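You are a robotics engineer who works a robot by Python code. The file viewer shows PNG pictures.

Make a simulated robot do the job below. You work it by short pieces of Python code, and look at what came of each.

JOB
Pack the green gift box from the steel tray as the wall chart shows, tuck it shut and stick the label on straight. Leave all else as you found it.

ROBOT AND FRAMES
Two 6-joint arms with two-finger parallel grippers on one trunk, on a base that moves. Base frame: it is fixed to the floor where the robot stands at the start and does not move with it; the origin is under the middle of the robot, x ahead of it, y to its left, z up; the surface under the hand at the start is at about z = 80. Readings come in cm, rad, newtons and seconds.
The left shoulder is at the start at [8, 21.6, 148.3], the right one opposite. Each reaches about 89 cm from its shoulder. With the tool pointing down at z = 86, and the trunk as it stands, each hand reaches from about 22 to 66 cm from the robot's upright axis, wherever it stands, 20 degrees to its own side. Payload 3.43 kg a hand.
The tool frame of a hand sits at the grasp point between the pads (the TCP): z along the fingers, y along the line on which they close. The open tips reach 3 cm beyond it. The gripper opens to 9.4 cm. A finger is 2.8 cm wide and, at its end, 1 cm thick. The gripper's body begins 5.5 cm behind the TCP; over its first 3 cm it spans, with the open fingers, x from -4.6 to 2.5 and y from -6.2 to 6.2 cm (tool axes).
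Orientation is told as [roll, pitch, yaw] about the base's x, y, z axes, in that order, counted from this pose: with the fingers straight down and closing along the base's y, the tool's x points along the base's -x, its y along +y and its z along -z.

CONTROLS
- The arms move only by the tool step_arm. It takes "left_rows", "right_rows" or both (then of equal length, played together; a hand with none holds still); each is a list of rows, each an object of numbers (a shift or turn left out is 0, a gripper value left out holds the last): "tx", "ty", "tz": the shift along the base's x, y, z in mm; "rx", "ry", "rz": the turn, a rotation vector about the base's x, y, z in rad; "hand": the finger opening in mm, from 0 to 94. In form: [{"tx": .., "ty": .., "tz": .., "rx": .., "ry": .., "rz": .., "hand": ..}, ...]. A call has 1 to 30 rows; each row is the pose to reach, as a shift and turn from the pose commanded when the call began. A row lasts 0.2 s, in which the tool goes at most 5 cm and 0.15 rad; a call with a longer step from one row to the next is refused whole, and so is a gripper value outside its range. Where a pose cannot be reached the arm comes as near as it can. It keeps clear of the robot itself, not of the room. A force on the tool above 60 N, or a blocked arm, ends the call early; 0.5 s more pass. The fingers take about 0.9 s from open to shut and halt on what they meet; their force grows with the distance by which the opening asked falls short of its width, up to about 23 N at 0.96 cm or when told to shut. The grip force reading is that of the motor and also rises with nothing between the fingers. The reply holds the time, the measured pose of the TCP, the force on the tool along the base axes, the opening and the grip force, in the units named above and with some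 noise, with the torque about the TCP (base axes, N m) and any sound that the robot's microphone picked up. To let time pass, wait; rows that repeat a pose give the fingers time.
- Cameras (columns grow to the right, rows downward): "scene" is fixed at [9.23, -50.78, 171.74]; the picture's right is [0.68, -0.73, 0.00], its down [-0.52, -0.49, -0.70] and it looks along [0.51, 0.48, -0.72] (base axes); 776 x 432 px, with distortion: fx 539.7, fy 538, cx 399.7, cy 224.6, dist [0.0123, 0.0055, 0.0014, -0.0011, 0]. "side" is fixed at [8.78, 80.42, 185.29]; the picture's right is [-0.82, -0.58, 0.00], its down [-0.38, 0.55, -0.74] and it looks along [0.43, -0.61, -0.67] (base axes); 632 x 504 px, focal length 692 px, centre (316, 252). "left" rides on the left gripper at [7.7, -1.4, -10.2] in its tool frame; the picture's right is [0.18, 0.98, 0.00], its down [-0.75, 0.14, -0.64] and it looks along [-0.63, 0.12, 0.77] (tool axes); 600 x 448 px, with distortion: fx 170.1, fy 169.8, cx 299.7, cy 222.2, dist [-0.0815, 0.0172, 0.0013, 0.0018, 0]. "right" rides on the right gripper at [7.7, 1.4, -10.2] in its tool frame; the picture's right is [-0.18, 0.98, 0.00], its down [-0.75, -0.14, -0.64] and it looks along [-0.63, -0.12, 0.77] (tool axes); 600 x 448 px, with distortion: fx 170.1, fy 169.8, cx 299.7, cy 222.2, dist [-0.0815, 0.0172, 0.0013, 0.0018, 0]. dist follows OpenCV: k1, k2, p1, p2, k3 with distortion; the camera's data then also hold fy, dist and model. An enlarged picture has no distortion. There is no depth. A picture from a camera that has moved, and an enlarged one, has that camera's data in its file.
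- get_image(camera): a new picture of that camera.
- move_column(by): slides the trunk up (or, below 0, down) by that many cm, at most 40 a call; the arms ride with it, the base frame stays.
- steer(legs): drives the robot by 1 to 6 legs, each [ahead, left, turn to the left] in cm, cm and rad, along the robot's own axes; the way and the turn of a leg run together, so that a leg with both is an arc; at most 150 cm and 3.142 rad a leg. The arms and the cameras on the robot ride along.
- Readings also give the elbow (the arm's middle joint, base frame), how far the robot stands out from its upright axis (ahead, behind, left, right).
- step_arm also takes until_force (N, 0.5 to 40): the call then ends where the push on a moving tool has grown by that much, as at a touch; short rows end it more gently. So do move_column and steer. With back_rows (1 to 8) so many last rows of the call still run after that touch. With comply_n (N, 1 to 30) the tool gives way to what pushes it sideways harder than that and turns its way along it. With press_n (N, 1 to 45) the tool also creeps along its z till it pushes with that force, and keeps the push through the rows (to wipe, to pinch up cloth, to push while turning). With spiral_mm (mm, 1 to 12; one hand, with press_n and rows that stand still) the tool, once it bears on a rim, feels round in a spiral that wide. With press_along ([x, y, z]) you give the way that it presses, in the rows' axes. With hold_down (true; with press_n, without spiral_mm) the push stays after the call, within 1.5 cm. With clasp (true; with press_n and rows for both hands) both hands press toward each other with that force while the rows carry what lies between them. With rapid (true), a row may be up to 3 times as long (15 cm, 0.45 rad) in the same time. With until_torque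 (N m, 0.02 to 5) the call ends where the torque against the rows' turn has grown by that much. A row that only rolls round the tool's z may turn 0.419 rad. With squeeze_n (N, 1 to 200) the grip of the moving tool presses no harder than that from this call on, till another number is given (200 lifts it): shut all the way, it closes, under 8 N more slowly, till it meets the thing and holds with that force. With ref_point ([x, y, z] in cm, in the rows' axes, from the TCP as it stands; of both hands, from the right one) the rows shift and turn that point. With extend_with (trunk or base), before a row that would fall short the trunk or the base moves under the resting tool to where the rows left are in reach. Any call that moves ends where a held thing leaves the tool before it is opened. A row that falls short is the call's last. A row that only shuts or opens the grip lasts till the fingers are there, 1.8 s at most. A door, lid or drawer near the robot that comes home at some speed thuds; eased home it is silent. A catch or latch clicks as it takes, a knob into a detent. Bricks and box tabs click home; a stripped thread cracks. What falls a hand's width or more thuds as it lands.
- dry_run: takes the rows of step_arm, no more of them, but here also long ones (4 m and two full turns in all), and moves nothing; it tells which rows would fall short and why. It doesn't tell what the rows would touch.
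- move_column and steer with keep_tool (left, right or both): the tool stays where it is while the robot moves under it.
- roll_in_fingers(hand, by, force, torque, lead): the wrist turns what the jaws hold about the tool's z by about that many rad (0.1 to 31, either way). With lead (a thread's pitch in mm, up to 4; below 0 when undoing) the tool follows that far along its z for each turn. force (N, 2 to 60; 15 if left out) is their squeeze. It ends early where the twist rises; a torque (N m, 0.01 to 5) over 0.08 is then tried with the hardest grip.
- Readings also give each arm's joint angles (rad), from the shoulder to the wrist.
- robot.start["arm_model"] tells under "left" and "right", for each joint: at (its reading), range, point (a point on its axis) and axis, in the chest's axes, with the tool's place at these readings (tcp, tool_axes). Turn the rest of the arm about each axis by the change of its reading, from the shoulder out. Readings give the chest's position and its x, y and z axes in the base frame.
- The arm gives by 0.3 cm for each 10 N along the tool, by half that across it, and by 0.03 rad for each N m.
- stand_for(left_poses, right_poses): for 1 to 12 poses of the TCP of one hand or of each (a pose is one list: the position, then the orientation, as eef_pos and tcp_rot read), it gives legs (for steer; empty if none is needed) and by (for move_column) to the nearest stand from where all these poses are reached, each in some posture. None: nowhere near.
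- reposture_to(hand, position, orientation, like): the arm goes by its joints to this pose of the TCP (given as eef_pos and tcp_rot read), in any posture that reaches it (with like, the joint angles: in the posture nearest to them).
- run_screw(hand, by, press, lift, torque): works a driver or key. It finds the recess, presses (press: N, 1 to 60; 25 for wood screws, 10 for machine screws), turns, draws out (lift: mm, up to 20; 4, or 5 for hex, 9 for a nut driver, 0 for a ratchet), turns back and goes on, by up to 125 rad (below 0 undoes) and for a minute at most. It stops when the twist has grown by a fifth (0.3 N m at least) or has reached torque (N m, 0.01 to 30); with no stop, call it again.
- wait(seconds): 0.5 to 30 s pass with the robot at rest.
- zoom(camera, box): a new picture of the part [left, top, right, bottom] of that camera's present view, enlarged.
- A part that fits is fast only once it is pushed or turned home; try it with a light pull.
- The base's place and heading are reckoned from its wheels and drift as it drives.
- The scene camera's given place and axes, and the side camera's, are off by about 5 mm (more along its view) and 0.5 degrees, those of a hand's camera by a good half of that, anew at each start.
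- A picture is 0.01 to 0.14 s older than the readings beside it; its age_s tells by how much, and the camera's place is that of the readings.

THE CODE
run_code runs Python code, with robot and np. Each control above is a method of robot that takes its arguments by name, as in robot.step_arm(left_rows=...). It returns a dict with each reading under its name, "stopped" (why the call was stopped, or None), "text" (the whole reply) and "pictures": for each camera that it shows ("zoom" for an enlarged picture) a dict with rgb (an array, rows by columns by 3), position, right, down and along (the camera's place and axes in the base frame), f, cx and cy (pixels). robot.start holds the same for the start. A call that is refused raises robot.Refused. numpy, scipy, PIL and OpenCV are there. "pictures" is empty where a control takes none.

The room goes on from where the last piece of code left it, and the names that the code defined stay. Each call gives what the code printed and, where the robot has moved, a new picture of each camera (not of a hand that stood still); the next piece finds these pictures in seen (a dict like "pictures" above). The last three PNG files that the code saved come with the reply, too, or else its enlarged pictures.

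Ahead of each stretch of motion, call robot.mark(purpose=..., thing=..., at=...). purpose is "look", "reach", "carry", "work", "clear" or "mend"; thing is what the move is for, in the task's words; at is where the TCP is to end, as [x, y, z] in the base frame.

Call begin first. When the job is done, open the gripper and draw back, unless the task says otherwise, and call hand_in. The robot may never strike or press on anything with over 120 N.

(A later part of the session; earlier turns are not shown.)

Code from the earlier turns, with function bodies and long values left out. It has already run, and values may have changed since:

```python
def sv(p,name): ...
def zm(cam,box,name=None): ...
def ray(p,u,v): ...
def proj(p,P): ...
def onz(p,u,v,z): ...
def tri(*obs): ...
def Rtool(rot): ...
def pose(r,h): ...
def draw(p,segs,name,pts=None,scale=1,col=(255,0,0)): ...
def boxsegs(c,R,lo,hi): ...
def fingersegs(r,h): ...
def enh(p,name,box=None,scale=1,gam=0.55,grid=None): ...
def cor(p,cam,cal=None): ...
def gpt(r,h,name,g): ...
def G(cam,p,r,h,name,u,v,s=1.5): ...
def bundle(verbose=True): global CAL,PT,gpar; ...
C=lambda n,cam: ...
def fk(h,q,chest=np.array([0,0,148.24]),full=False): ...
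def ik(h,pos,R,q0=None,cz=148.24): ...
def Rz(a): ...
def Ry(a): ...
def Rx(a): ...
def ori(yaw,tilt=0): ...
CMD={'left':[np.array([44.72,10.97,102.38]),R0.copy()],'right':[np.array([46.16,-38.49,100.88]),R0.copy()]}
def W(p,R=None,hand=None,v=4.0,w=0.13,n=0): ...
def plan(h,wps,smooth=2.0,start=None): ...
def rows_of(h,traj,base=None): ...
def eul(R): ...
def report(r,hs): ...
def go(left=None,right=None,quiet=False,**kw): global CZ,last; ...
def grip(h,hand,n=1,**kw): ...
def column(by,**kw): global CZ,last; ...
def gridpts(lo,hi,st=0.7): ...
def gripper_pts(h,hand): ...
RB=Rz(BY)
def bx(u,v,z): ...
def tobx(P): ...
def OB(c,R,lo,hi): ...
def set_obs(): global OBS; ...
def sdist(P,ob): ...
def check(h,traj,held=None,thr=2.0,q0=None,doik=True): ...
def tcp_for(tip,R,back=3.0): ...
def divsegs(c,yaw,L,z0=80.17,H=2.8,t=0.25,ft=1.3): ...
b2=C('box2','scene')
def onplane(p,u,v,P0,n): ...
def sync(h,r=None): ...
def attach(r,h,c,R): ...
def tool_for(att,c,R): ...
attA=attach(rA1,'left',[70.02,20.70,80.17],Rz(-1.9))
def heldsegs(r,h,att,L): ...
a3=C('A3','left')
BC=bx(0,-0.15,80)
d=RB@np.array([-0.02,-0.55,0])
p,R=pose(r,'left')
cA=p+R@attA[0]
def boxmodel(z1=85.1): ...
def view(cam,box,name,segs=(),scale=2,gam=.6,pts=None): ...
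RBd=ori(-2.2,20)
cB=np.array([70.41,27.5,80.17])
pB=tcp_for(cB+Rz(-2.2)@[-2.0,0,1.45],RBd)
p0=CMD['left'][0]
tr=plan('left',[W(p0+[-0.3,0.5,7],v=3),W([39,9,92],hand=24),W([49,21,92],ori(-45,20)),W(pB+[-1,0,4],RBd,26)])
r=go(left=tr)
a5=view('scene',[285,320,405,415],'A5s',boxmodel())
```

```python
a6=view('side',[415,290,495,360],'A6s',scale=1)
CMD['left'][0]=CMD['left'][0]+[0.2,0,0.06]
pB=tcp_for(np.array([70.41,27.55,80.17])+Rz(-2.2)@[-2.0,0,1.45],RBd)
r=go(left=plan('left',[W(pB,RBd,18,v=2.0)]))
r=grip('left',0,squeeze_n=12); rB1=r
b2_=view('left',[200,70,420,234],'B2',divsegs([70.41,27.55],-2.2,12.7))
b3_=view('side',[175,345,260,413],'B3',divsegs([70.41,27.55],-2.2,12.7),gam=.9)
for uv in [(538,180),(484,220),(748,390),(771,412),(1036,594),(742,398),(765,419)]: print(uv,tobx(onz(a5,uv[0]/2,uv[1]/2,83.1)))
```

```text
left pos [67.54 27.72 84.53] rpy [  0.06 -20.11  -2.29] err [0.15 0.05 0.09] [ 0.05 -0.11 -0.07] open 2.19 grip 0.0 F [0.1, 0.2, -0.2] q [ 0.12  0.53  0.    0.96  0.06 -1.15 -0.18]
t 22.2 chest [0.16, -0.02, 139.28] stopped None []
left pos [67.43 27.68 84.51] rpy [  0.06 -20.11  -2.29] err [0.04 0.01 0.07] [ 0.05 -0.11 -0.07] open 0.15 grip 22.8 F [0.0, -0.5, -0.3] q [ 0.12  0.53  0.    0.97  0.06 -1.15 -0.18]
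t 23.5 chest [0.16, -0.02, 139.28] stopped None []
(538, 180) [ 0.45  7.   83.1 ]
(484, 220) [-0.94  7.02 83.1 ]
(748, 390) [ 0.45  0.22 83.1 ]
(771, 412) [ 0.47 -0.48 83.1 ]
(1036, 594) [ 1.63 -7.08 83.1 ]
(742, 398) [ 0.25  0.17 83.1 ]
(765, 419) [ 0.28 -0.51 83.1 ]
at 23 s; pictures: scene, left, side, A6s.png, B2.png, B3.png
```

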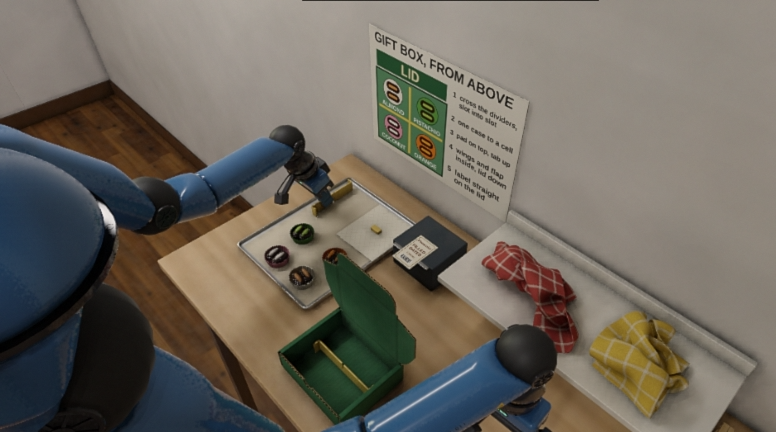

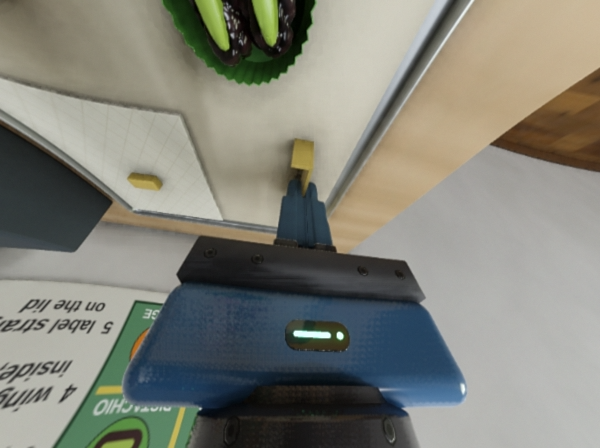

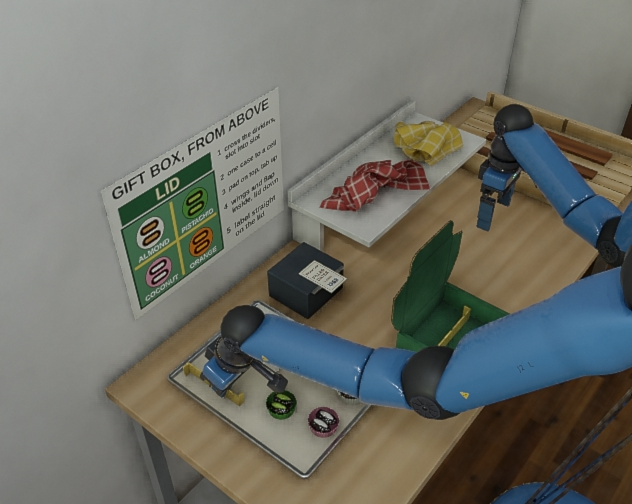

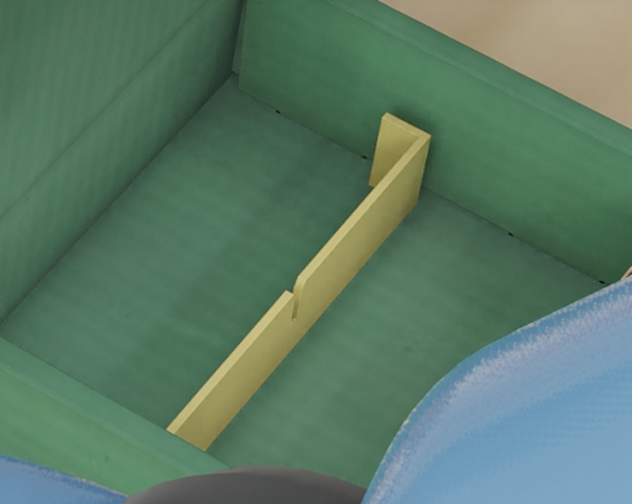

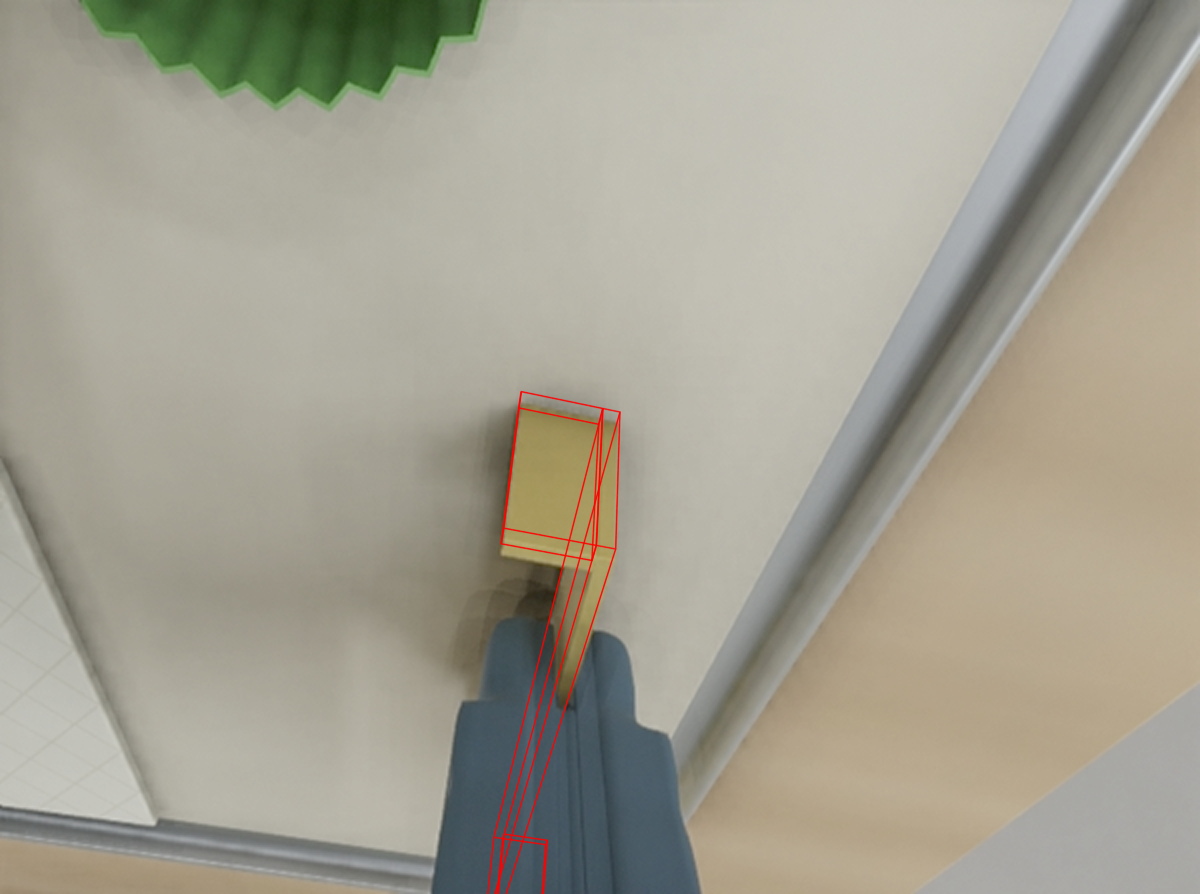

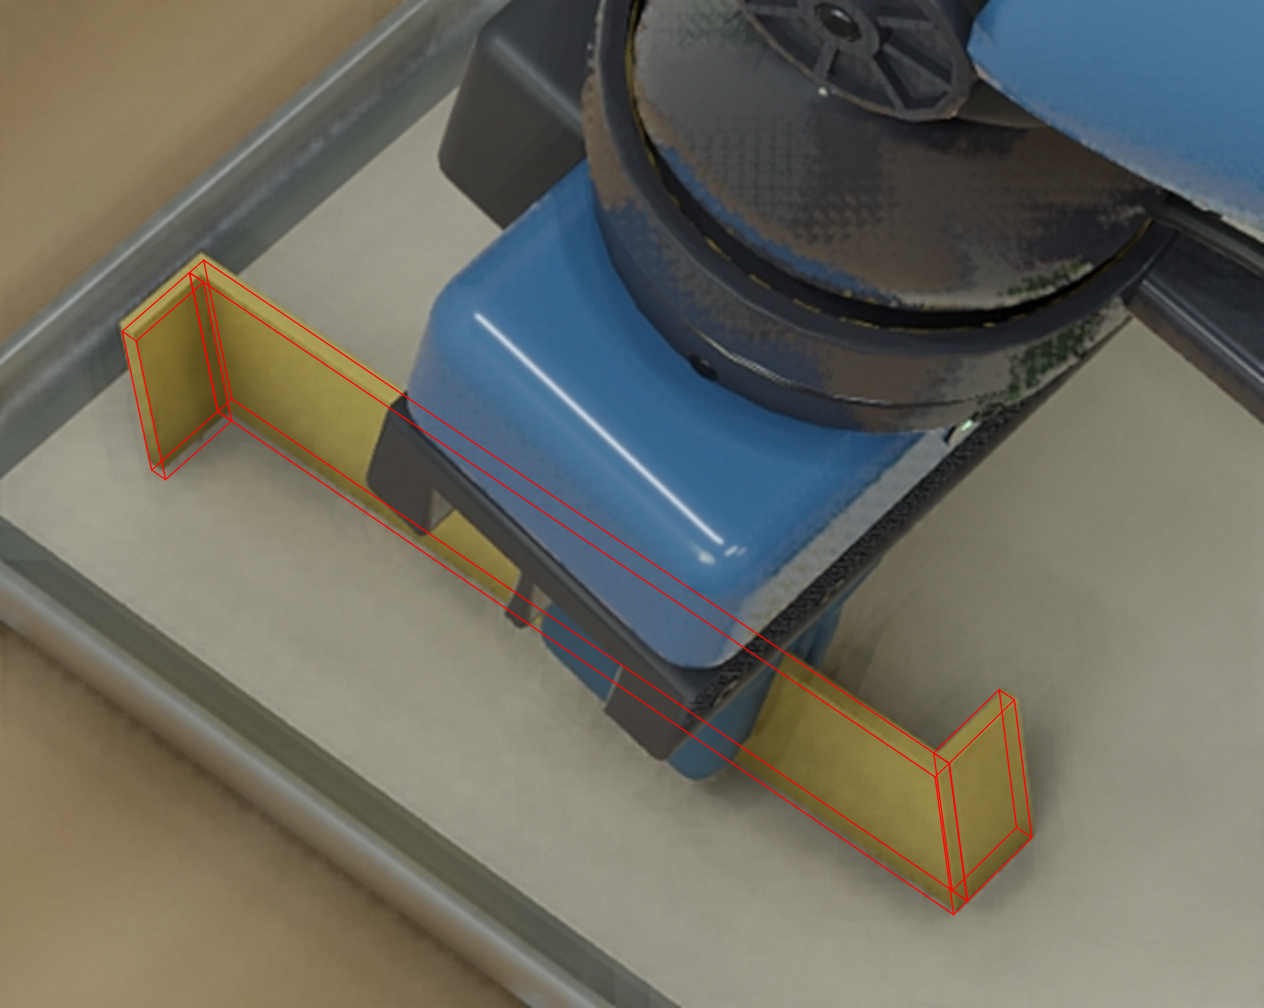

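```python
for uv in [(285,291),(293,295),(297,279),(305,283),(430,135),(385,113)]: print(uv,tobx(onz(a6,*uv,83.1)))
print(tobx(tri((a6,285,291),(a5,748/2,390/2))[0]),tobx(tri((a6,385,113),(a5,1036/2,594/2))[0]))
attB=attach(rB1,'left',[70.47,27.60,80.27],Rz(-2.3)@Ry(-0.6))
heldB=gridpts([-6.35,-1.3,0],[6.35,1.3,2.8])@attB[1].T+attB[0]
pt,Rt=tool_for(attB,bx(0.3,-0.15,80.3),RB); print(pt,eul(Rt))
p0=CMD['left'][0]
tr=plan('left',[W(p0+[-1,0,6],v=3),W([41,18,91.5],Rt),W([35,8,91.5]),W(pt+[-1.2,1.5,6.6]),W(pt+[-0.4,0,5.6],v=2),W(pt+[-0.1,0,3.4],v=1.2)])
check('left',tr,heldB)
robot.mark(purpose='carry',thing='divider with the slot down',at=list(map(float,pt)))
```

```text
(285, 291) [ 0.47  0.41 83.1 ]
(293, 295) [ 0.23  0.4  83.1 ]
(297, 279) [ 0.44 -0.17 83.1 ]
(305, 283) [ 0.2  -0.18 83.1 ]
(430, 135) [ 0.28 -7.14 83.1 ]
(385, 113) [ 1.68 -7.1  83.1 ]
[ 0.51  0.29 82.96] [ 1.65 -7.08 83.11]
[37.07 -8.48 84.57] [  0.06 -19.51  -3.39]
21 rows; close: {('fing', 'table'): (np.float64(1.72), 0), ('held', 'table'): (np.float64(0.72), 0), ('held', 'wallL'): (np.float64(1.97), 14), ('held', 'wallF'): (np.float64(0.55), 18), ('held', 'lid'): (np.float64(0.35), 20), ('held', 'wings'): (np.float64(0.35), 20)} ik 0.0 maxdq 0.16 [-0.93  0.04  0.    1.77 -0.26 -1.59  0.84]
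at 23 s; pictures: none, as the robot has not moved
```

```python
pt,Rt=tool_for(attB,bx(0.3,-0.05,80.3),RB)
tr=plan('left',[W(p0+[-1,0,6],v=3),W([41,18,91.5],Rt),W([35,8,91.5]),W(pt+[-1.0,1.5,6.8]),W(pt+[-0.35,0,5.8],v=2),W(pt+[-0.1,0,3.4],v=1.2)])
r=go(left=tr); rB2=r
p,R=pose(r,'left'); print('B centre',tobx(p+R@attB[0]))
sA=[(bx(0,0,80)*[1,1,0]+RB@a,bx(0,0,80)*[1,1,0]+RB@b) for a,b in divsegs([0.35,-0.05],-90,14.2,z0=80.28)]
b4=view('left',[235,110,375,214],'B4',scale=2)
b5=view('scene',[300,325,385,400],'B5',heldsegs(r,'left',attB,12.7),scale=2)
b6=view('side',[415,290,495,360],'B6',scale=2)
```

```text
left pos [37.04 -8.47 87.95] rpy [ -0.11 -19.77  -3.5 ] err [ 0.07 -0.09 -0.02] [-0.18 -0.25 -0.16] open 0.16 grip 12.2 F [-0.9, 0.2, 0.1] q [-0.93  0.04  0.    1.77 -0.26 -1.58  0.83]
t 28.0 chest [0.14, -0.03, 139.28] stopped None []
B centre [ 0.29 -0.16 83.69]
at 28 s; pictures: scene, left, side, B4.png, B5.png, B6.png
```

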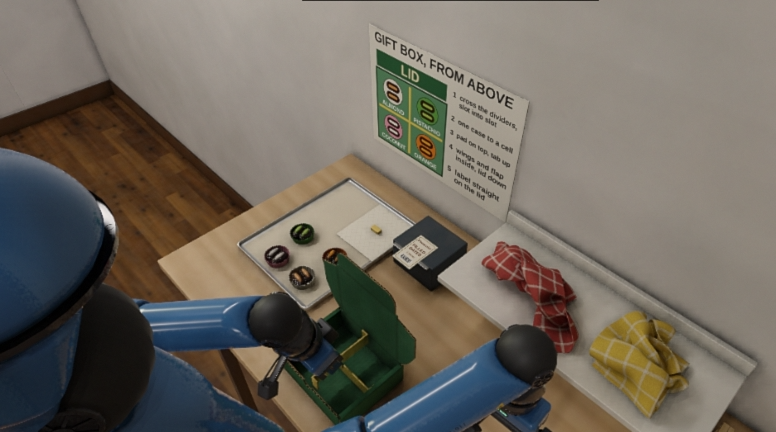

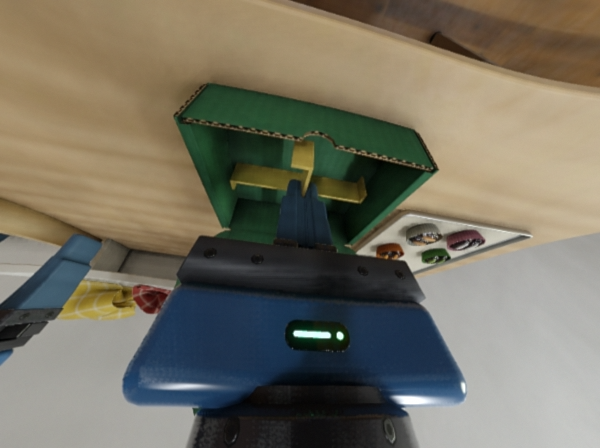

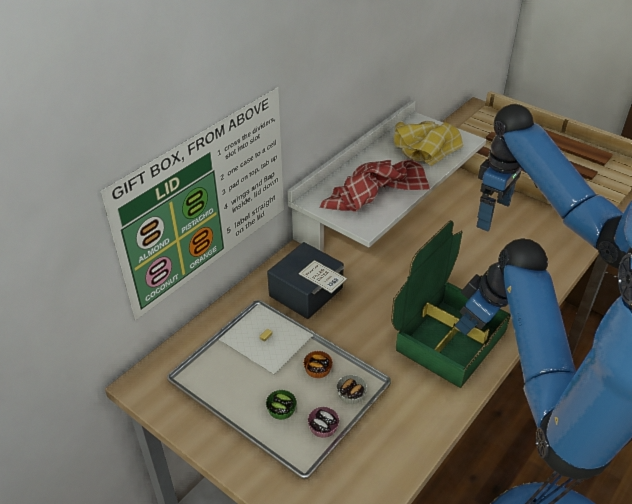

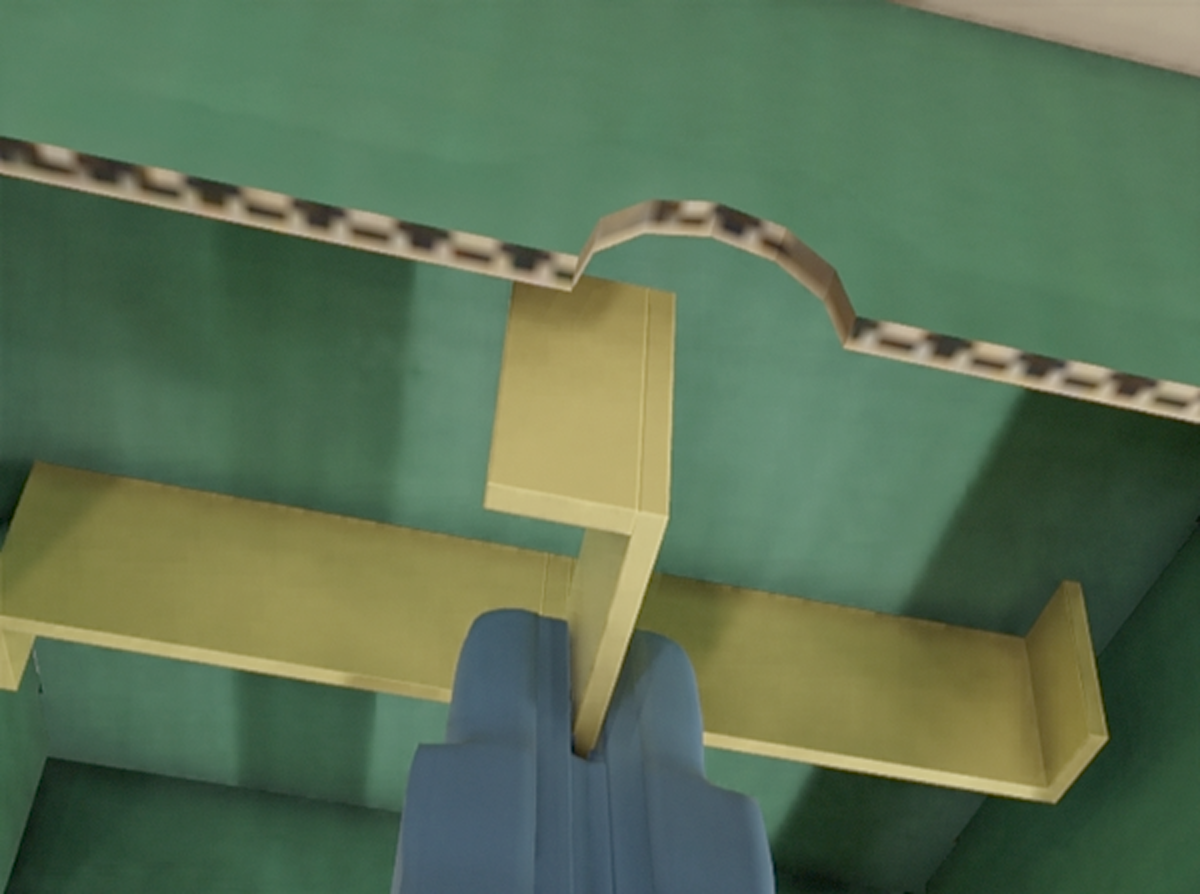

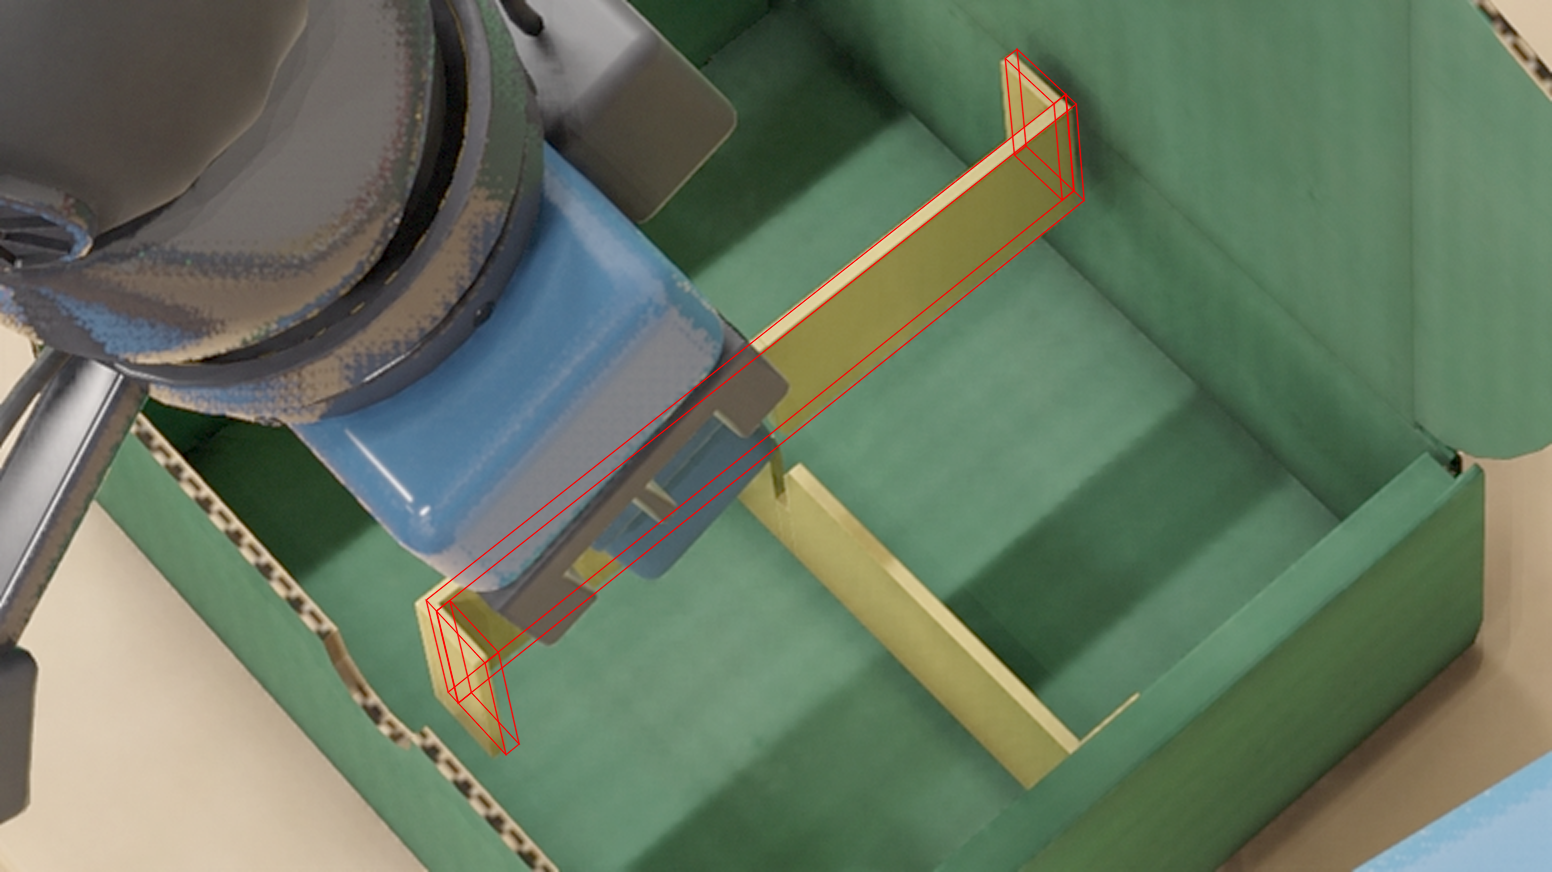

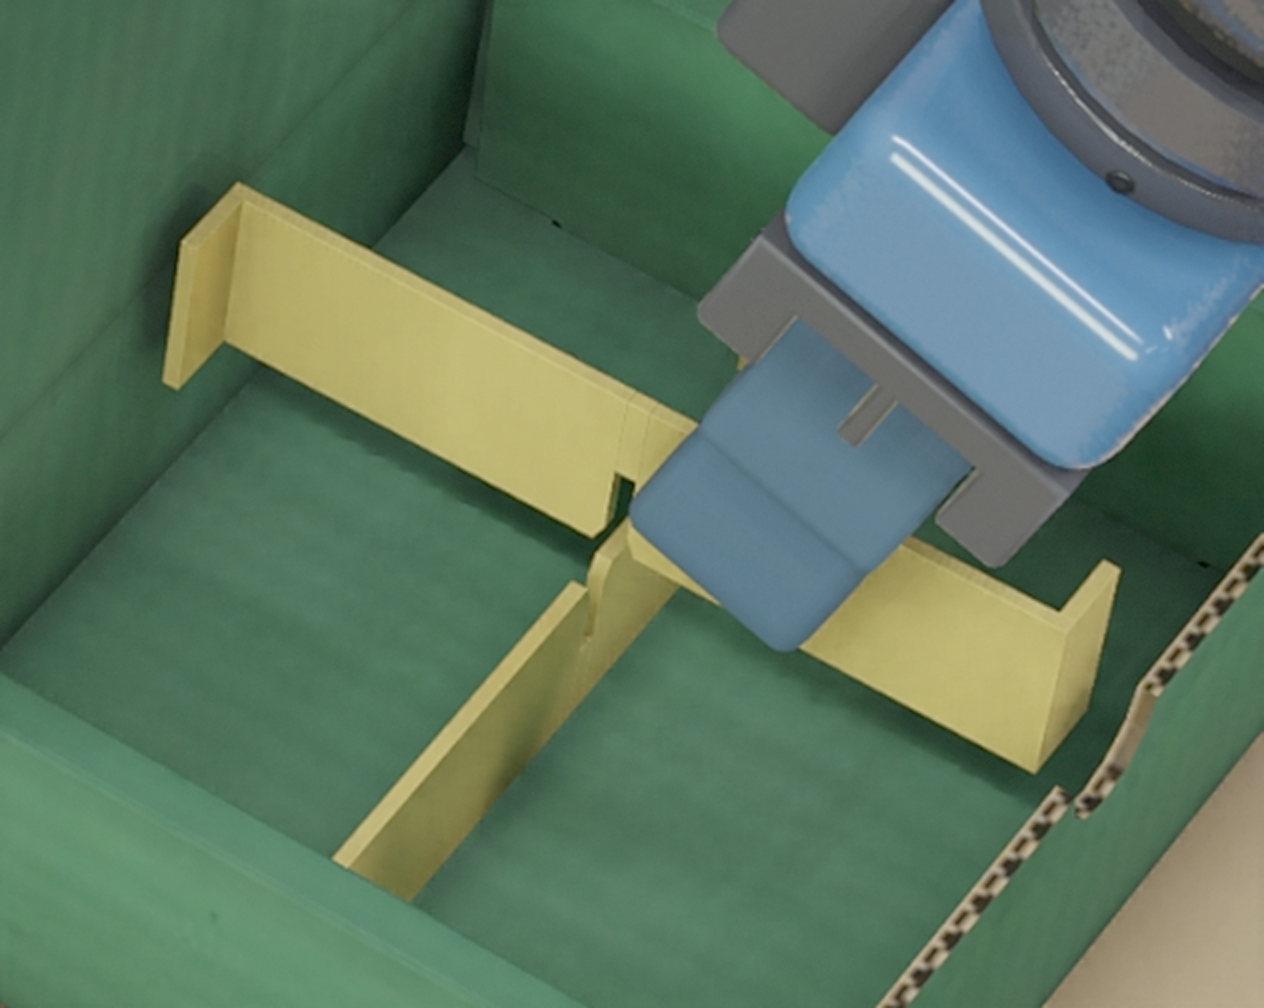

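```python
H=lambda p,u,v:(p,(u+.5)/2-.5,(v+.5)/2-.5)
f,e=tri(H(b6,238,183),H(b5,1074,107)); n,e2=tri(H(b6,1063,627),H(b5,416,604),H(b4,667,516))
print('B far',tobx(f),e,'near',tobx(n),e2,'mid',tobx((f+n)/2))
zt=(f[2]+n[2])/2
print('B slot top',[tobx(onz(*H(b6,*uv),zt)) for uv in[(634,392),(655,404),(627,402),(648,414)]])
print('A slot (side)',[tobx(onz(*H(b6,*uv),83.03)) for uv in[(571,582),(587,590),(595,558),(609,566)]])
print('A slot (scene)',[tobx(onz(*H(b5,*uv),83.03)) for uv in[(800,464),(788,474)]])
print('A seam (hand)',[tobx(onz(*H(b4,*uv),80.27)) for uv in[(547,555),(574,560),(35,461),(1080,583)]],tobx(onz(*H(b4,1054,803),83.03)))
print('B near (hand)',[tobx(onz(*H(b4,*uv),n[2])) for uv in[(667,516),(637,512)]])
print('notch (hand)',[tobx(onz(*H(b4,*uv),85.15)) for uv in[(571,290),(843,346)]])
```

```text
B far [ 6.58 -0.27 86.4 ] [0.03 0.03] near [-6.21 -0.01 86.51] [0.05 0.03 0.04] mid [ 0.19 -0.14 86.46]
B slot top [array([ 0.35, -0.21, 86.46]), array([ 0.02, -0.2 , 86.46]), array([ 0.33,  0.  , 86.46]), array([ 0.  ,  0.02, 86.46])]
A slot (side) [array([ 0.5 ,  0.34, 83.03]), array([ 0.25,  0.33, 83.03]), array([ 0.46, -0.24, 83.03]), array([ 0.24, -0.24, 83.03])]
A slot (scene) [array([ 0.49, -0.45, 83.03]), array([ 0.24, -0.45, 83.03])]
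A seam (hand) [array([ 0.21, -0.29, 80.27]), array([ 0.21,  0.09, 80.27]), array([ 0.16, -7.24, 80.27]), array([-0.99,  7.  , 80.27])] [ 0.42  6.99 83.03]
B near (hand) [array([-6.25, -0.04, 86.51]), array([-6.23, -0.27, 86.51])]
notch (hand) [array([-7.03, -1.01, 85.15]), array([-7.02,  1.15, 85.15])]
at 28 s; pictures: none, as the robot has not moved
```

```python
robot.mark(purpose='work',thing='dividers, slot into slot',at=list(map(float,pt)))
p0=CMD['left'][0]; d=RB@np.array([0.12,0.08,0])
tr=plan('left',[W(p0+d+[0,0,-0.4],v=0.4),W(p0+d+[0,0,-3.55],v=0.45)],smooth=1)
r=go(left=tr+tr[-1:]*2,until_force=5); rB3=r
p,R=pose(r,'left'); print('B centre',tobx(p+R@attB[0]))
b5=view('scene',[300,325,385,400],'B7',scale=1)
b6=view('side',[415,290,495,360],'B8',scale=2)
```

```text
left pos [37.14 -8.18 84.52] rpy [ -0.11 -19.77  -3.5 ] err [0.04 0.13 0.1 ] [-0.18 -0.25 -0.16] open 0.16 grip 11.9 F [-0.4, 0.2, 0.7] q [-0.92  0.03  0.    1.68 -0.26 -1.48  0.85]
t 30.6 chest [0.14, -0.03, 139.28] stopped None []
B centre [ 0.37  0.13 80.26]
at 31 s; pictures: scene, left, side, B7.png, B8.png
```

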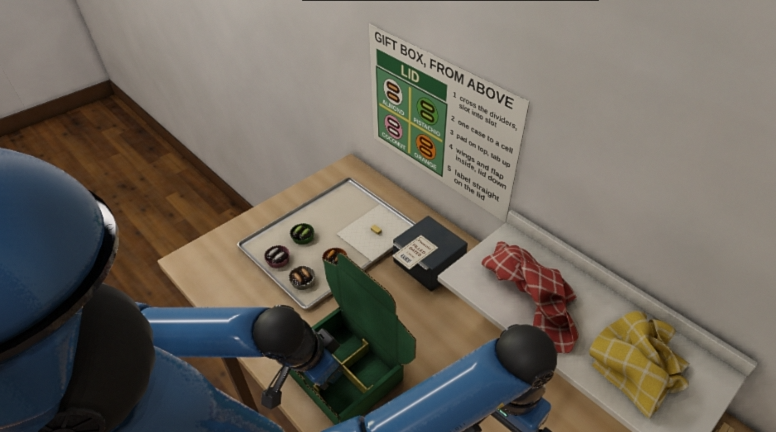

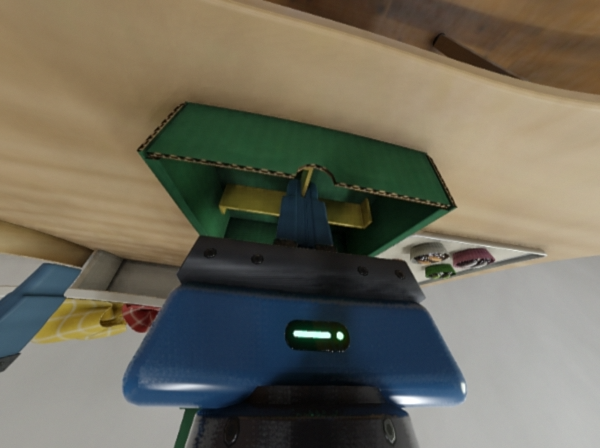

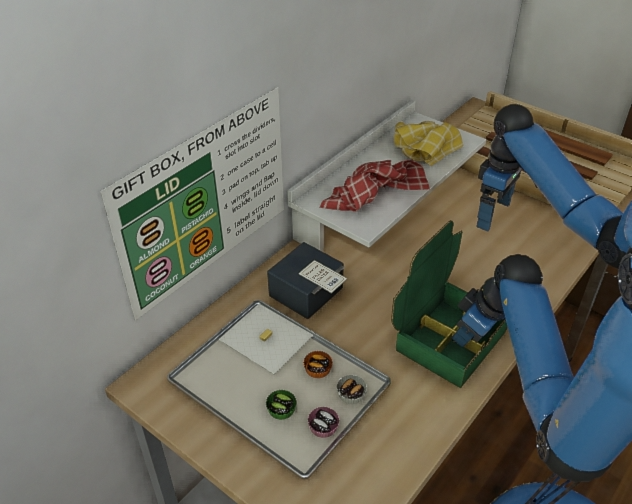

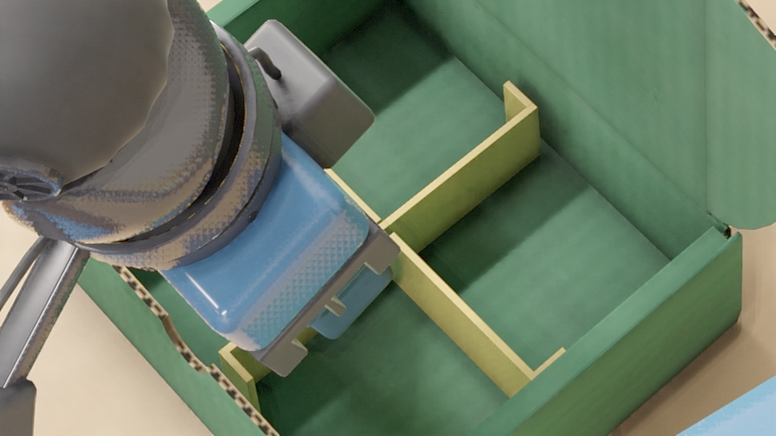

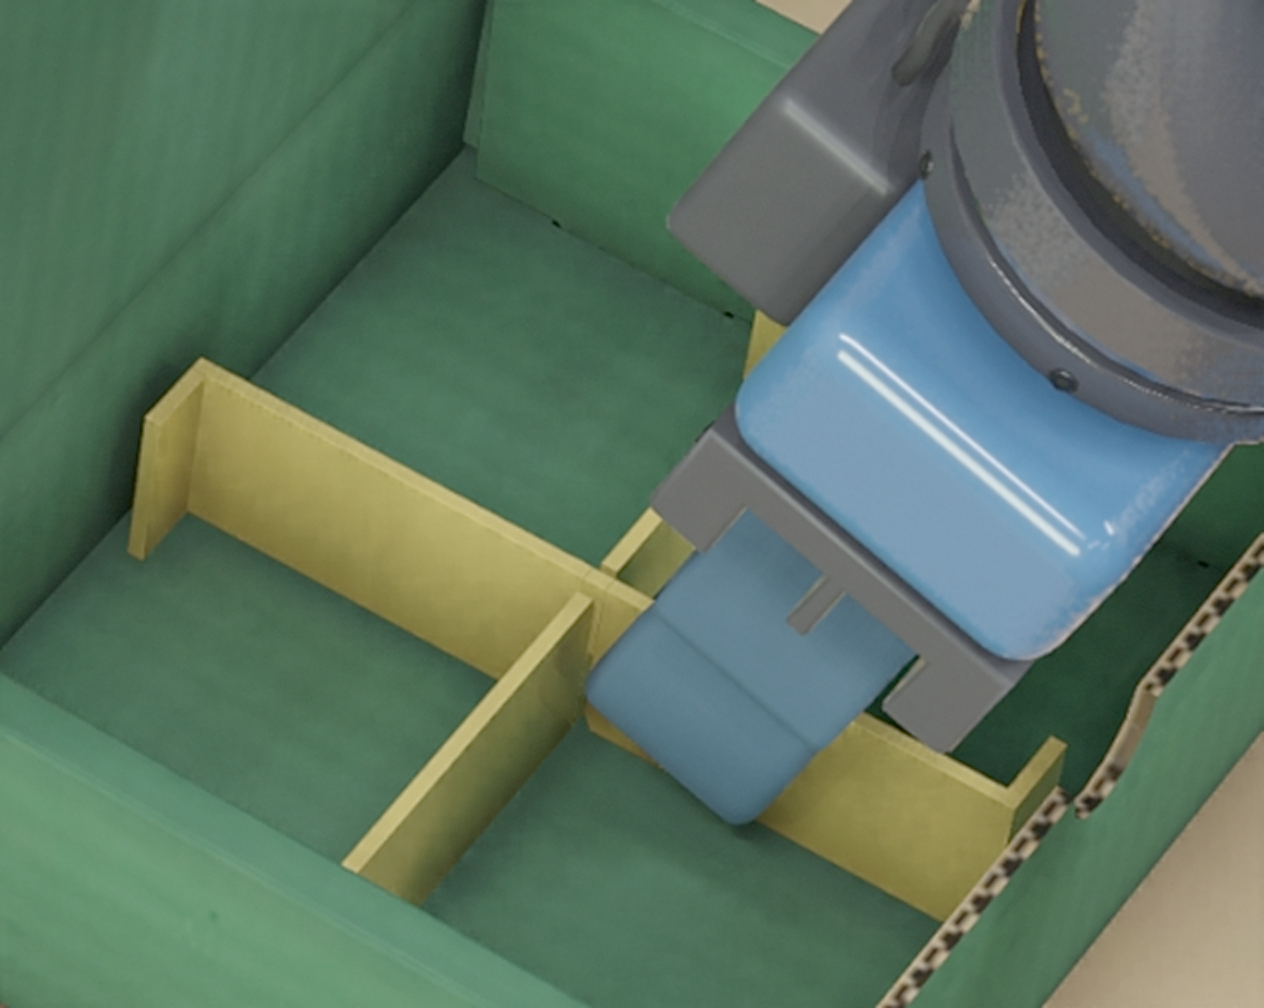

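```python
robot.mark(purpose='clear',thing='divider with the slot down',at=list(map(float,CMD['left'][0]+[0,0,6])))
r=grip('left',16,n=1)
def circ(c,r,n=24): 
    a=np.linspace(0,2*np.pi,n+1); P=np.array(c)+r*np.stack([np.cos(a),np.sin(a),0*a],1); return list(zip(P[:-1],P[1:]))
TILT=12
Ra=ori(-9,TILT); ca=np.array([48.98,13.77,82.0]); pa=tcp_for(ca+[0,0,-0.75]+Rz(-9)@[0.16,0,0],Ra)
robot.mark(purpose='reach',thing='almond case',at=list(map(float,pa)))
p0=CMD['left'][0]
tr=plan('left',[W(p0+[-0.5,0,6.5],v=3),W([38,8,91],hand=55),W(pa+[-2,0,5.5],Ra,70),W(pa+[-0.5,0,3.2],Ra,70,v=2)])
check('left',tr)
r=go(left=tr); rC0=r
c1=view('left',[200,90,420,254],'C1',circ(ca,2.77))
c2=view('scene',[285,320,405,415],'C2',boxmodel())
```

```text
left pos [37.17 -8.2  84.5 ] rpy [ -0.11 -19.77  -3.5 ] err [0.07 0.11 0.08] [-0.18 -0.25 -0.16] open 1.57 grip 0.1 F [-0.2, 0.4, -0.2] q [-0.92  0.03  0.    1.67 -0.26 -1.48  0.85]
t 31.4 chest [0.14, -0.03, 139.28] stopped None []
13 rows; close: {('fing', 'table'): (np.float64(1.67), 0)} ik 0.0 maxdq 0.15 [-0.19  0.03  0.    1.79 -0.01 -1.61  0.04]
left pos [48.07 13.83 87.43] rpy [ -0.06 -11.86  -9.05] err [ 0.05 -0.01  0.05] [-0.03  0.15 -0.06] open 7.01 grip 0.0 F [0.7, 0.3, 0.4] q [-0.19  0.03  0.    1.79 -0.01 -1.61  0.04]
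t 34.5 chest [0.15, -0.02, 139.28] stopped None []
at 34 s; pictures: scene, left, side, C1.png, C2.png
```

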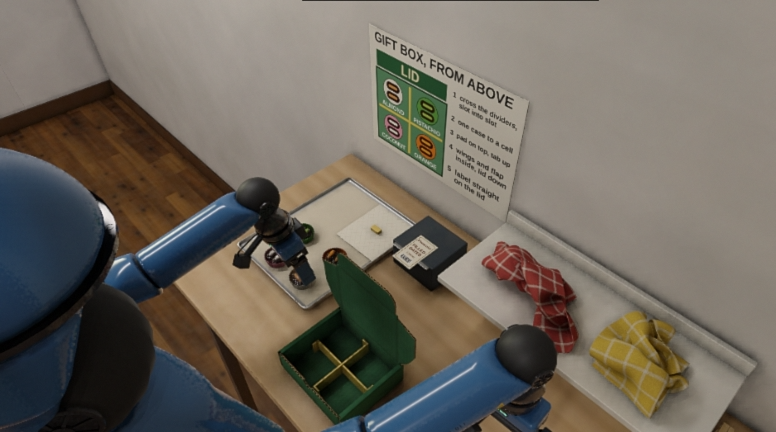

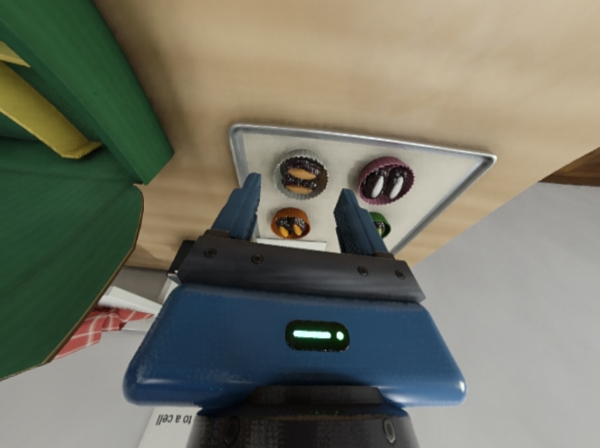

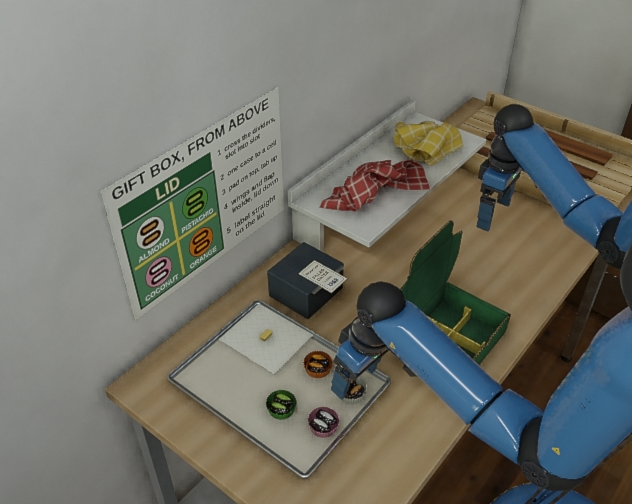

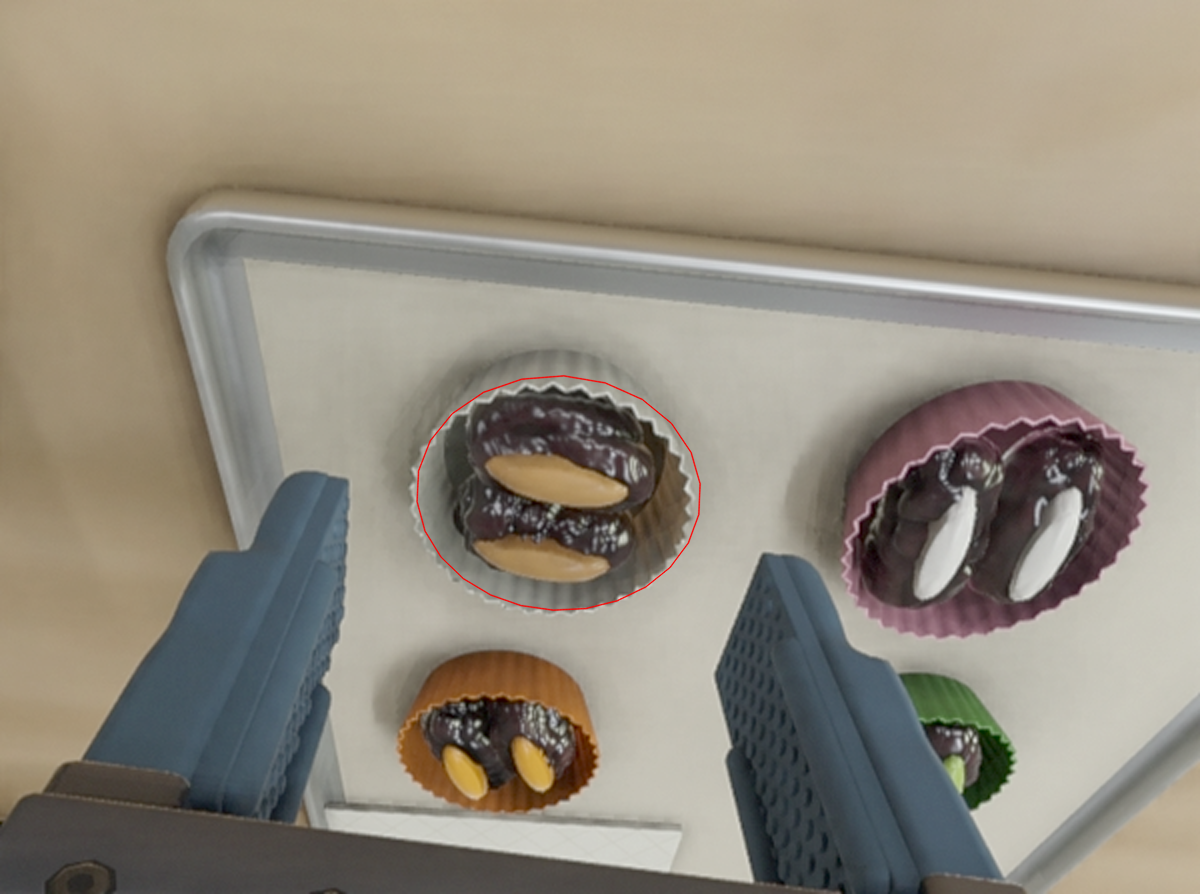

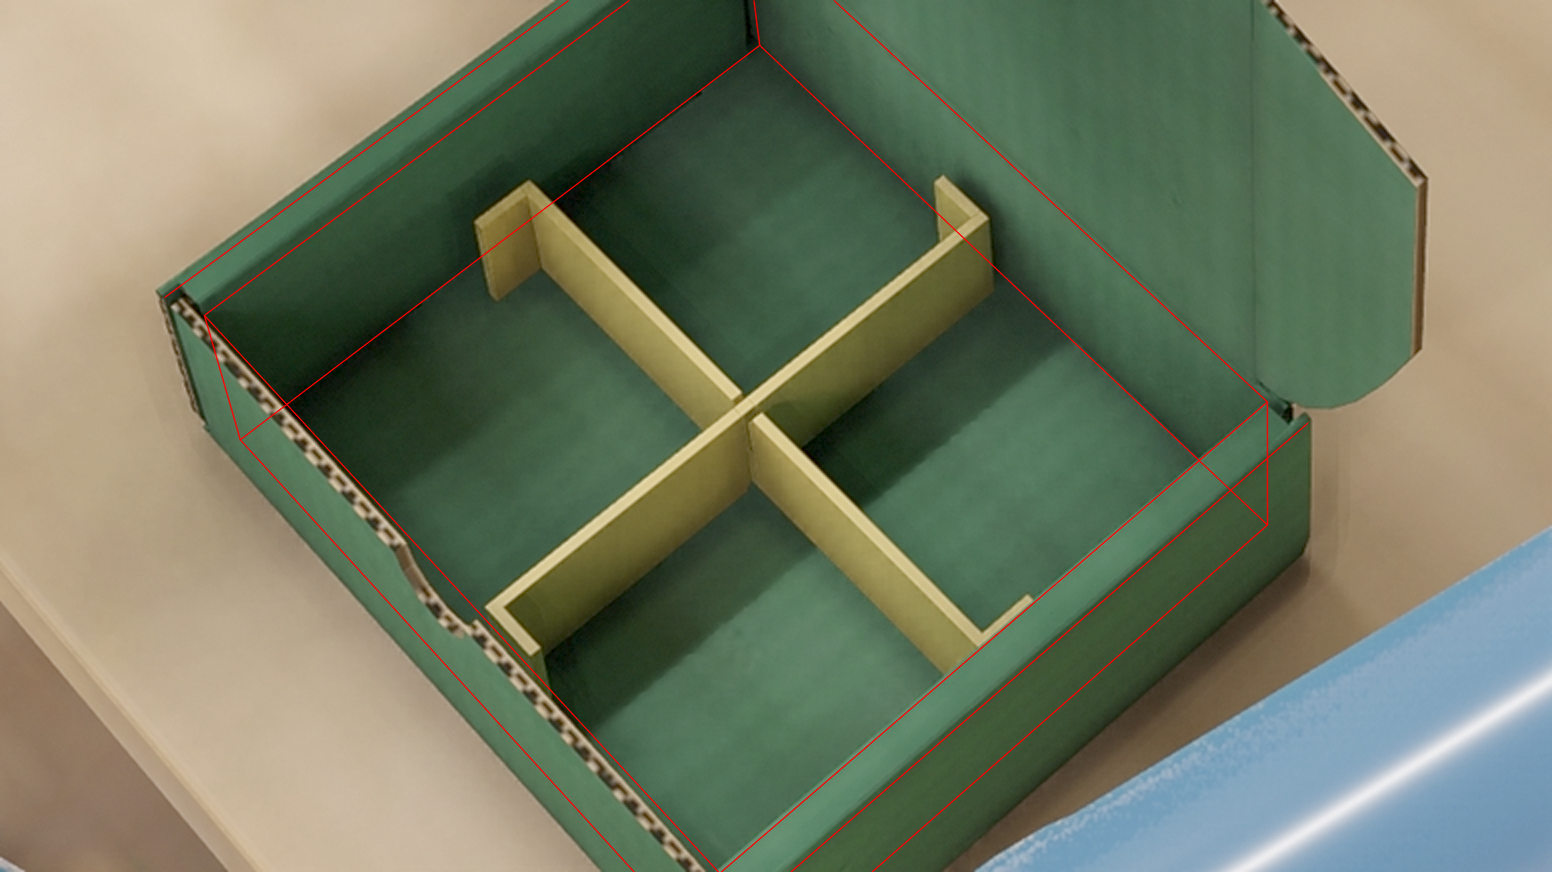

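```python
for uv in [(741,407),(528,181),(988,216),(486,607),(1029,595)]: print(uv,tobx(onz(*H(c2,*uv),83.05)))
ca=np.array([49.06,13.68,82.0]); pa=tcp_for(ca+[0,0,-0.75]+Rz(-9)@[0.16,0,0],Ra)
r=go(left=plan('left',[W(pa,Ra,64,v=1.8)]))
r=grip('left',0,squeeze_n=4); rC1=r
c1=view('left',[220,120,400,254],'C3',circ(ca,2.77))
c2=view('side',[320,355,390,415],'C4',fingersegs(r,'left'),scale=1)
```

```text
(741, 407) [ 0.13  0.06 83.05]
(528, 181) [ 0.3   7.17 83.05]
(988, 216) [ 6.61 -0.07 83.05]
(486, 607) [-6.2   0.15 83.05]
(1029, 595) [ 1.54 -6.97 83.05]
left pos [48.81 13.7  84.25] rpy [  0.   -11.75  -9.05] err [ 0.21 -0.05  0.07] [ 0.04  0.25 -0.05] open 6.49 grip 0.1 F [0.3, 0.2, -0.4] q [-0.19  0.04  0.    1.68 -0.01 -1.51  0.04]
t 35.7 chest [0.15, -0.03, 139.28] stopped None []
left pos [48.84 13.73 84.24] rpy [ -0.17 -11.86  -9.05] err [ 0.24 -0.02  0.06] [-0.14  0.16 -0.09] open 5.41 grip 3.5 F [0.1, 0.0, 0.0] q [-0.19  0.04  0.    1.68 -0.01 -1.51  0.04]
t 37.1 chest [0.14, -0.03, 139.28] stopped None []
at 37 s; pictures: scene, left, side, C3.png, C4.png
```

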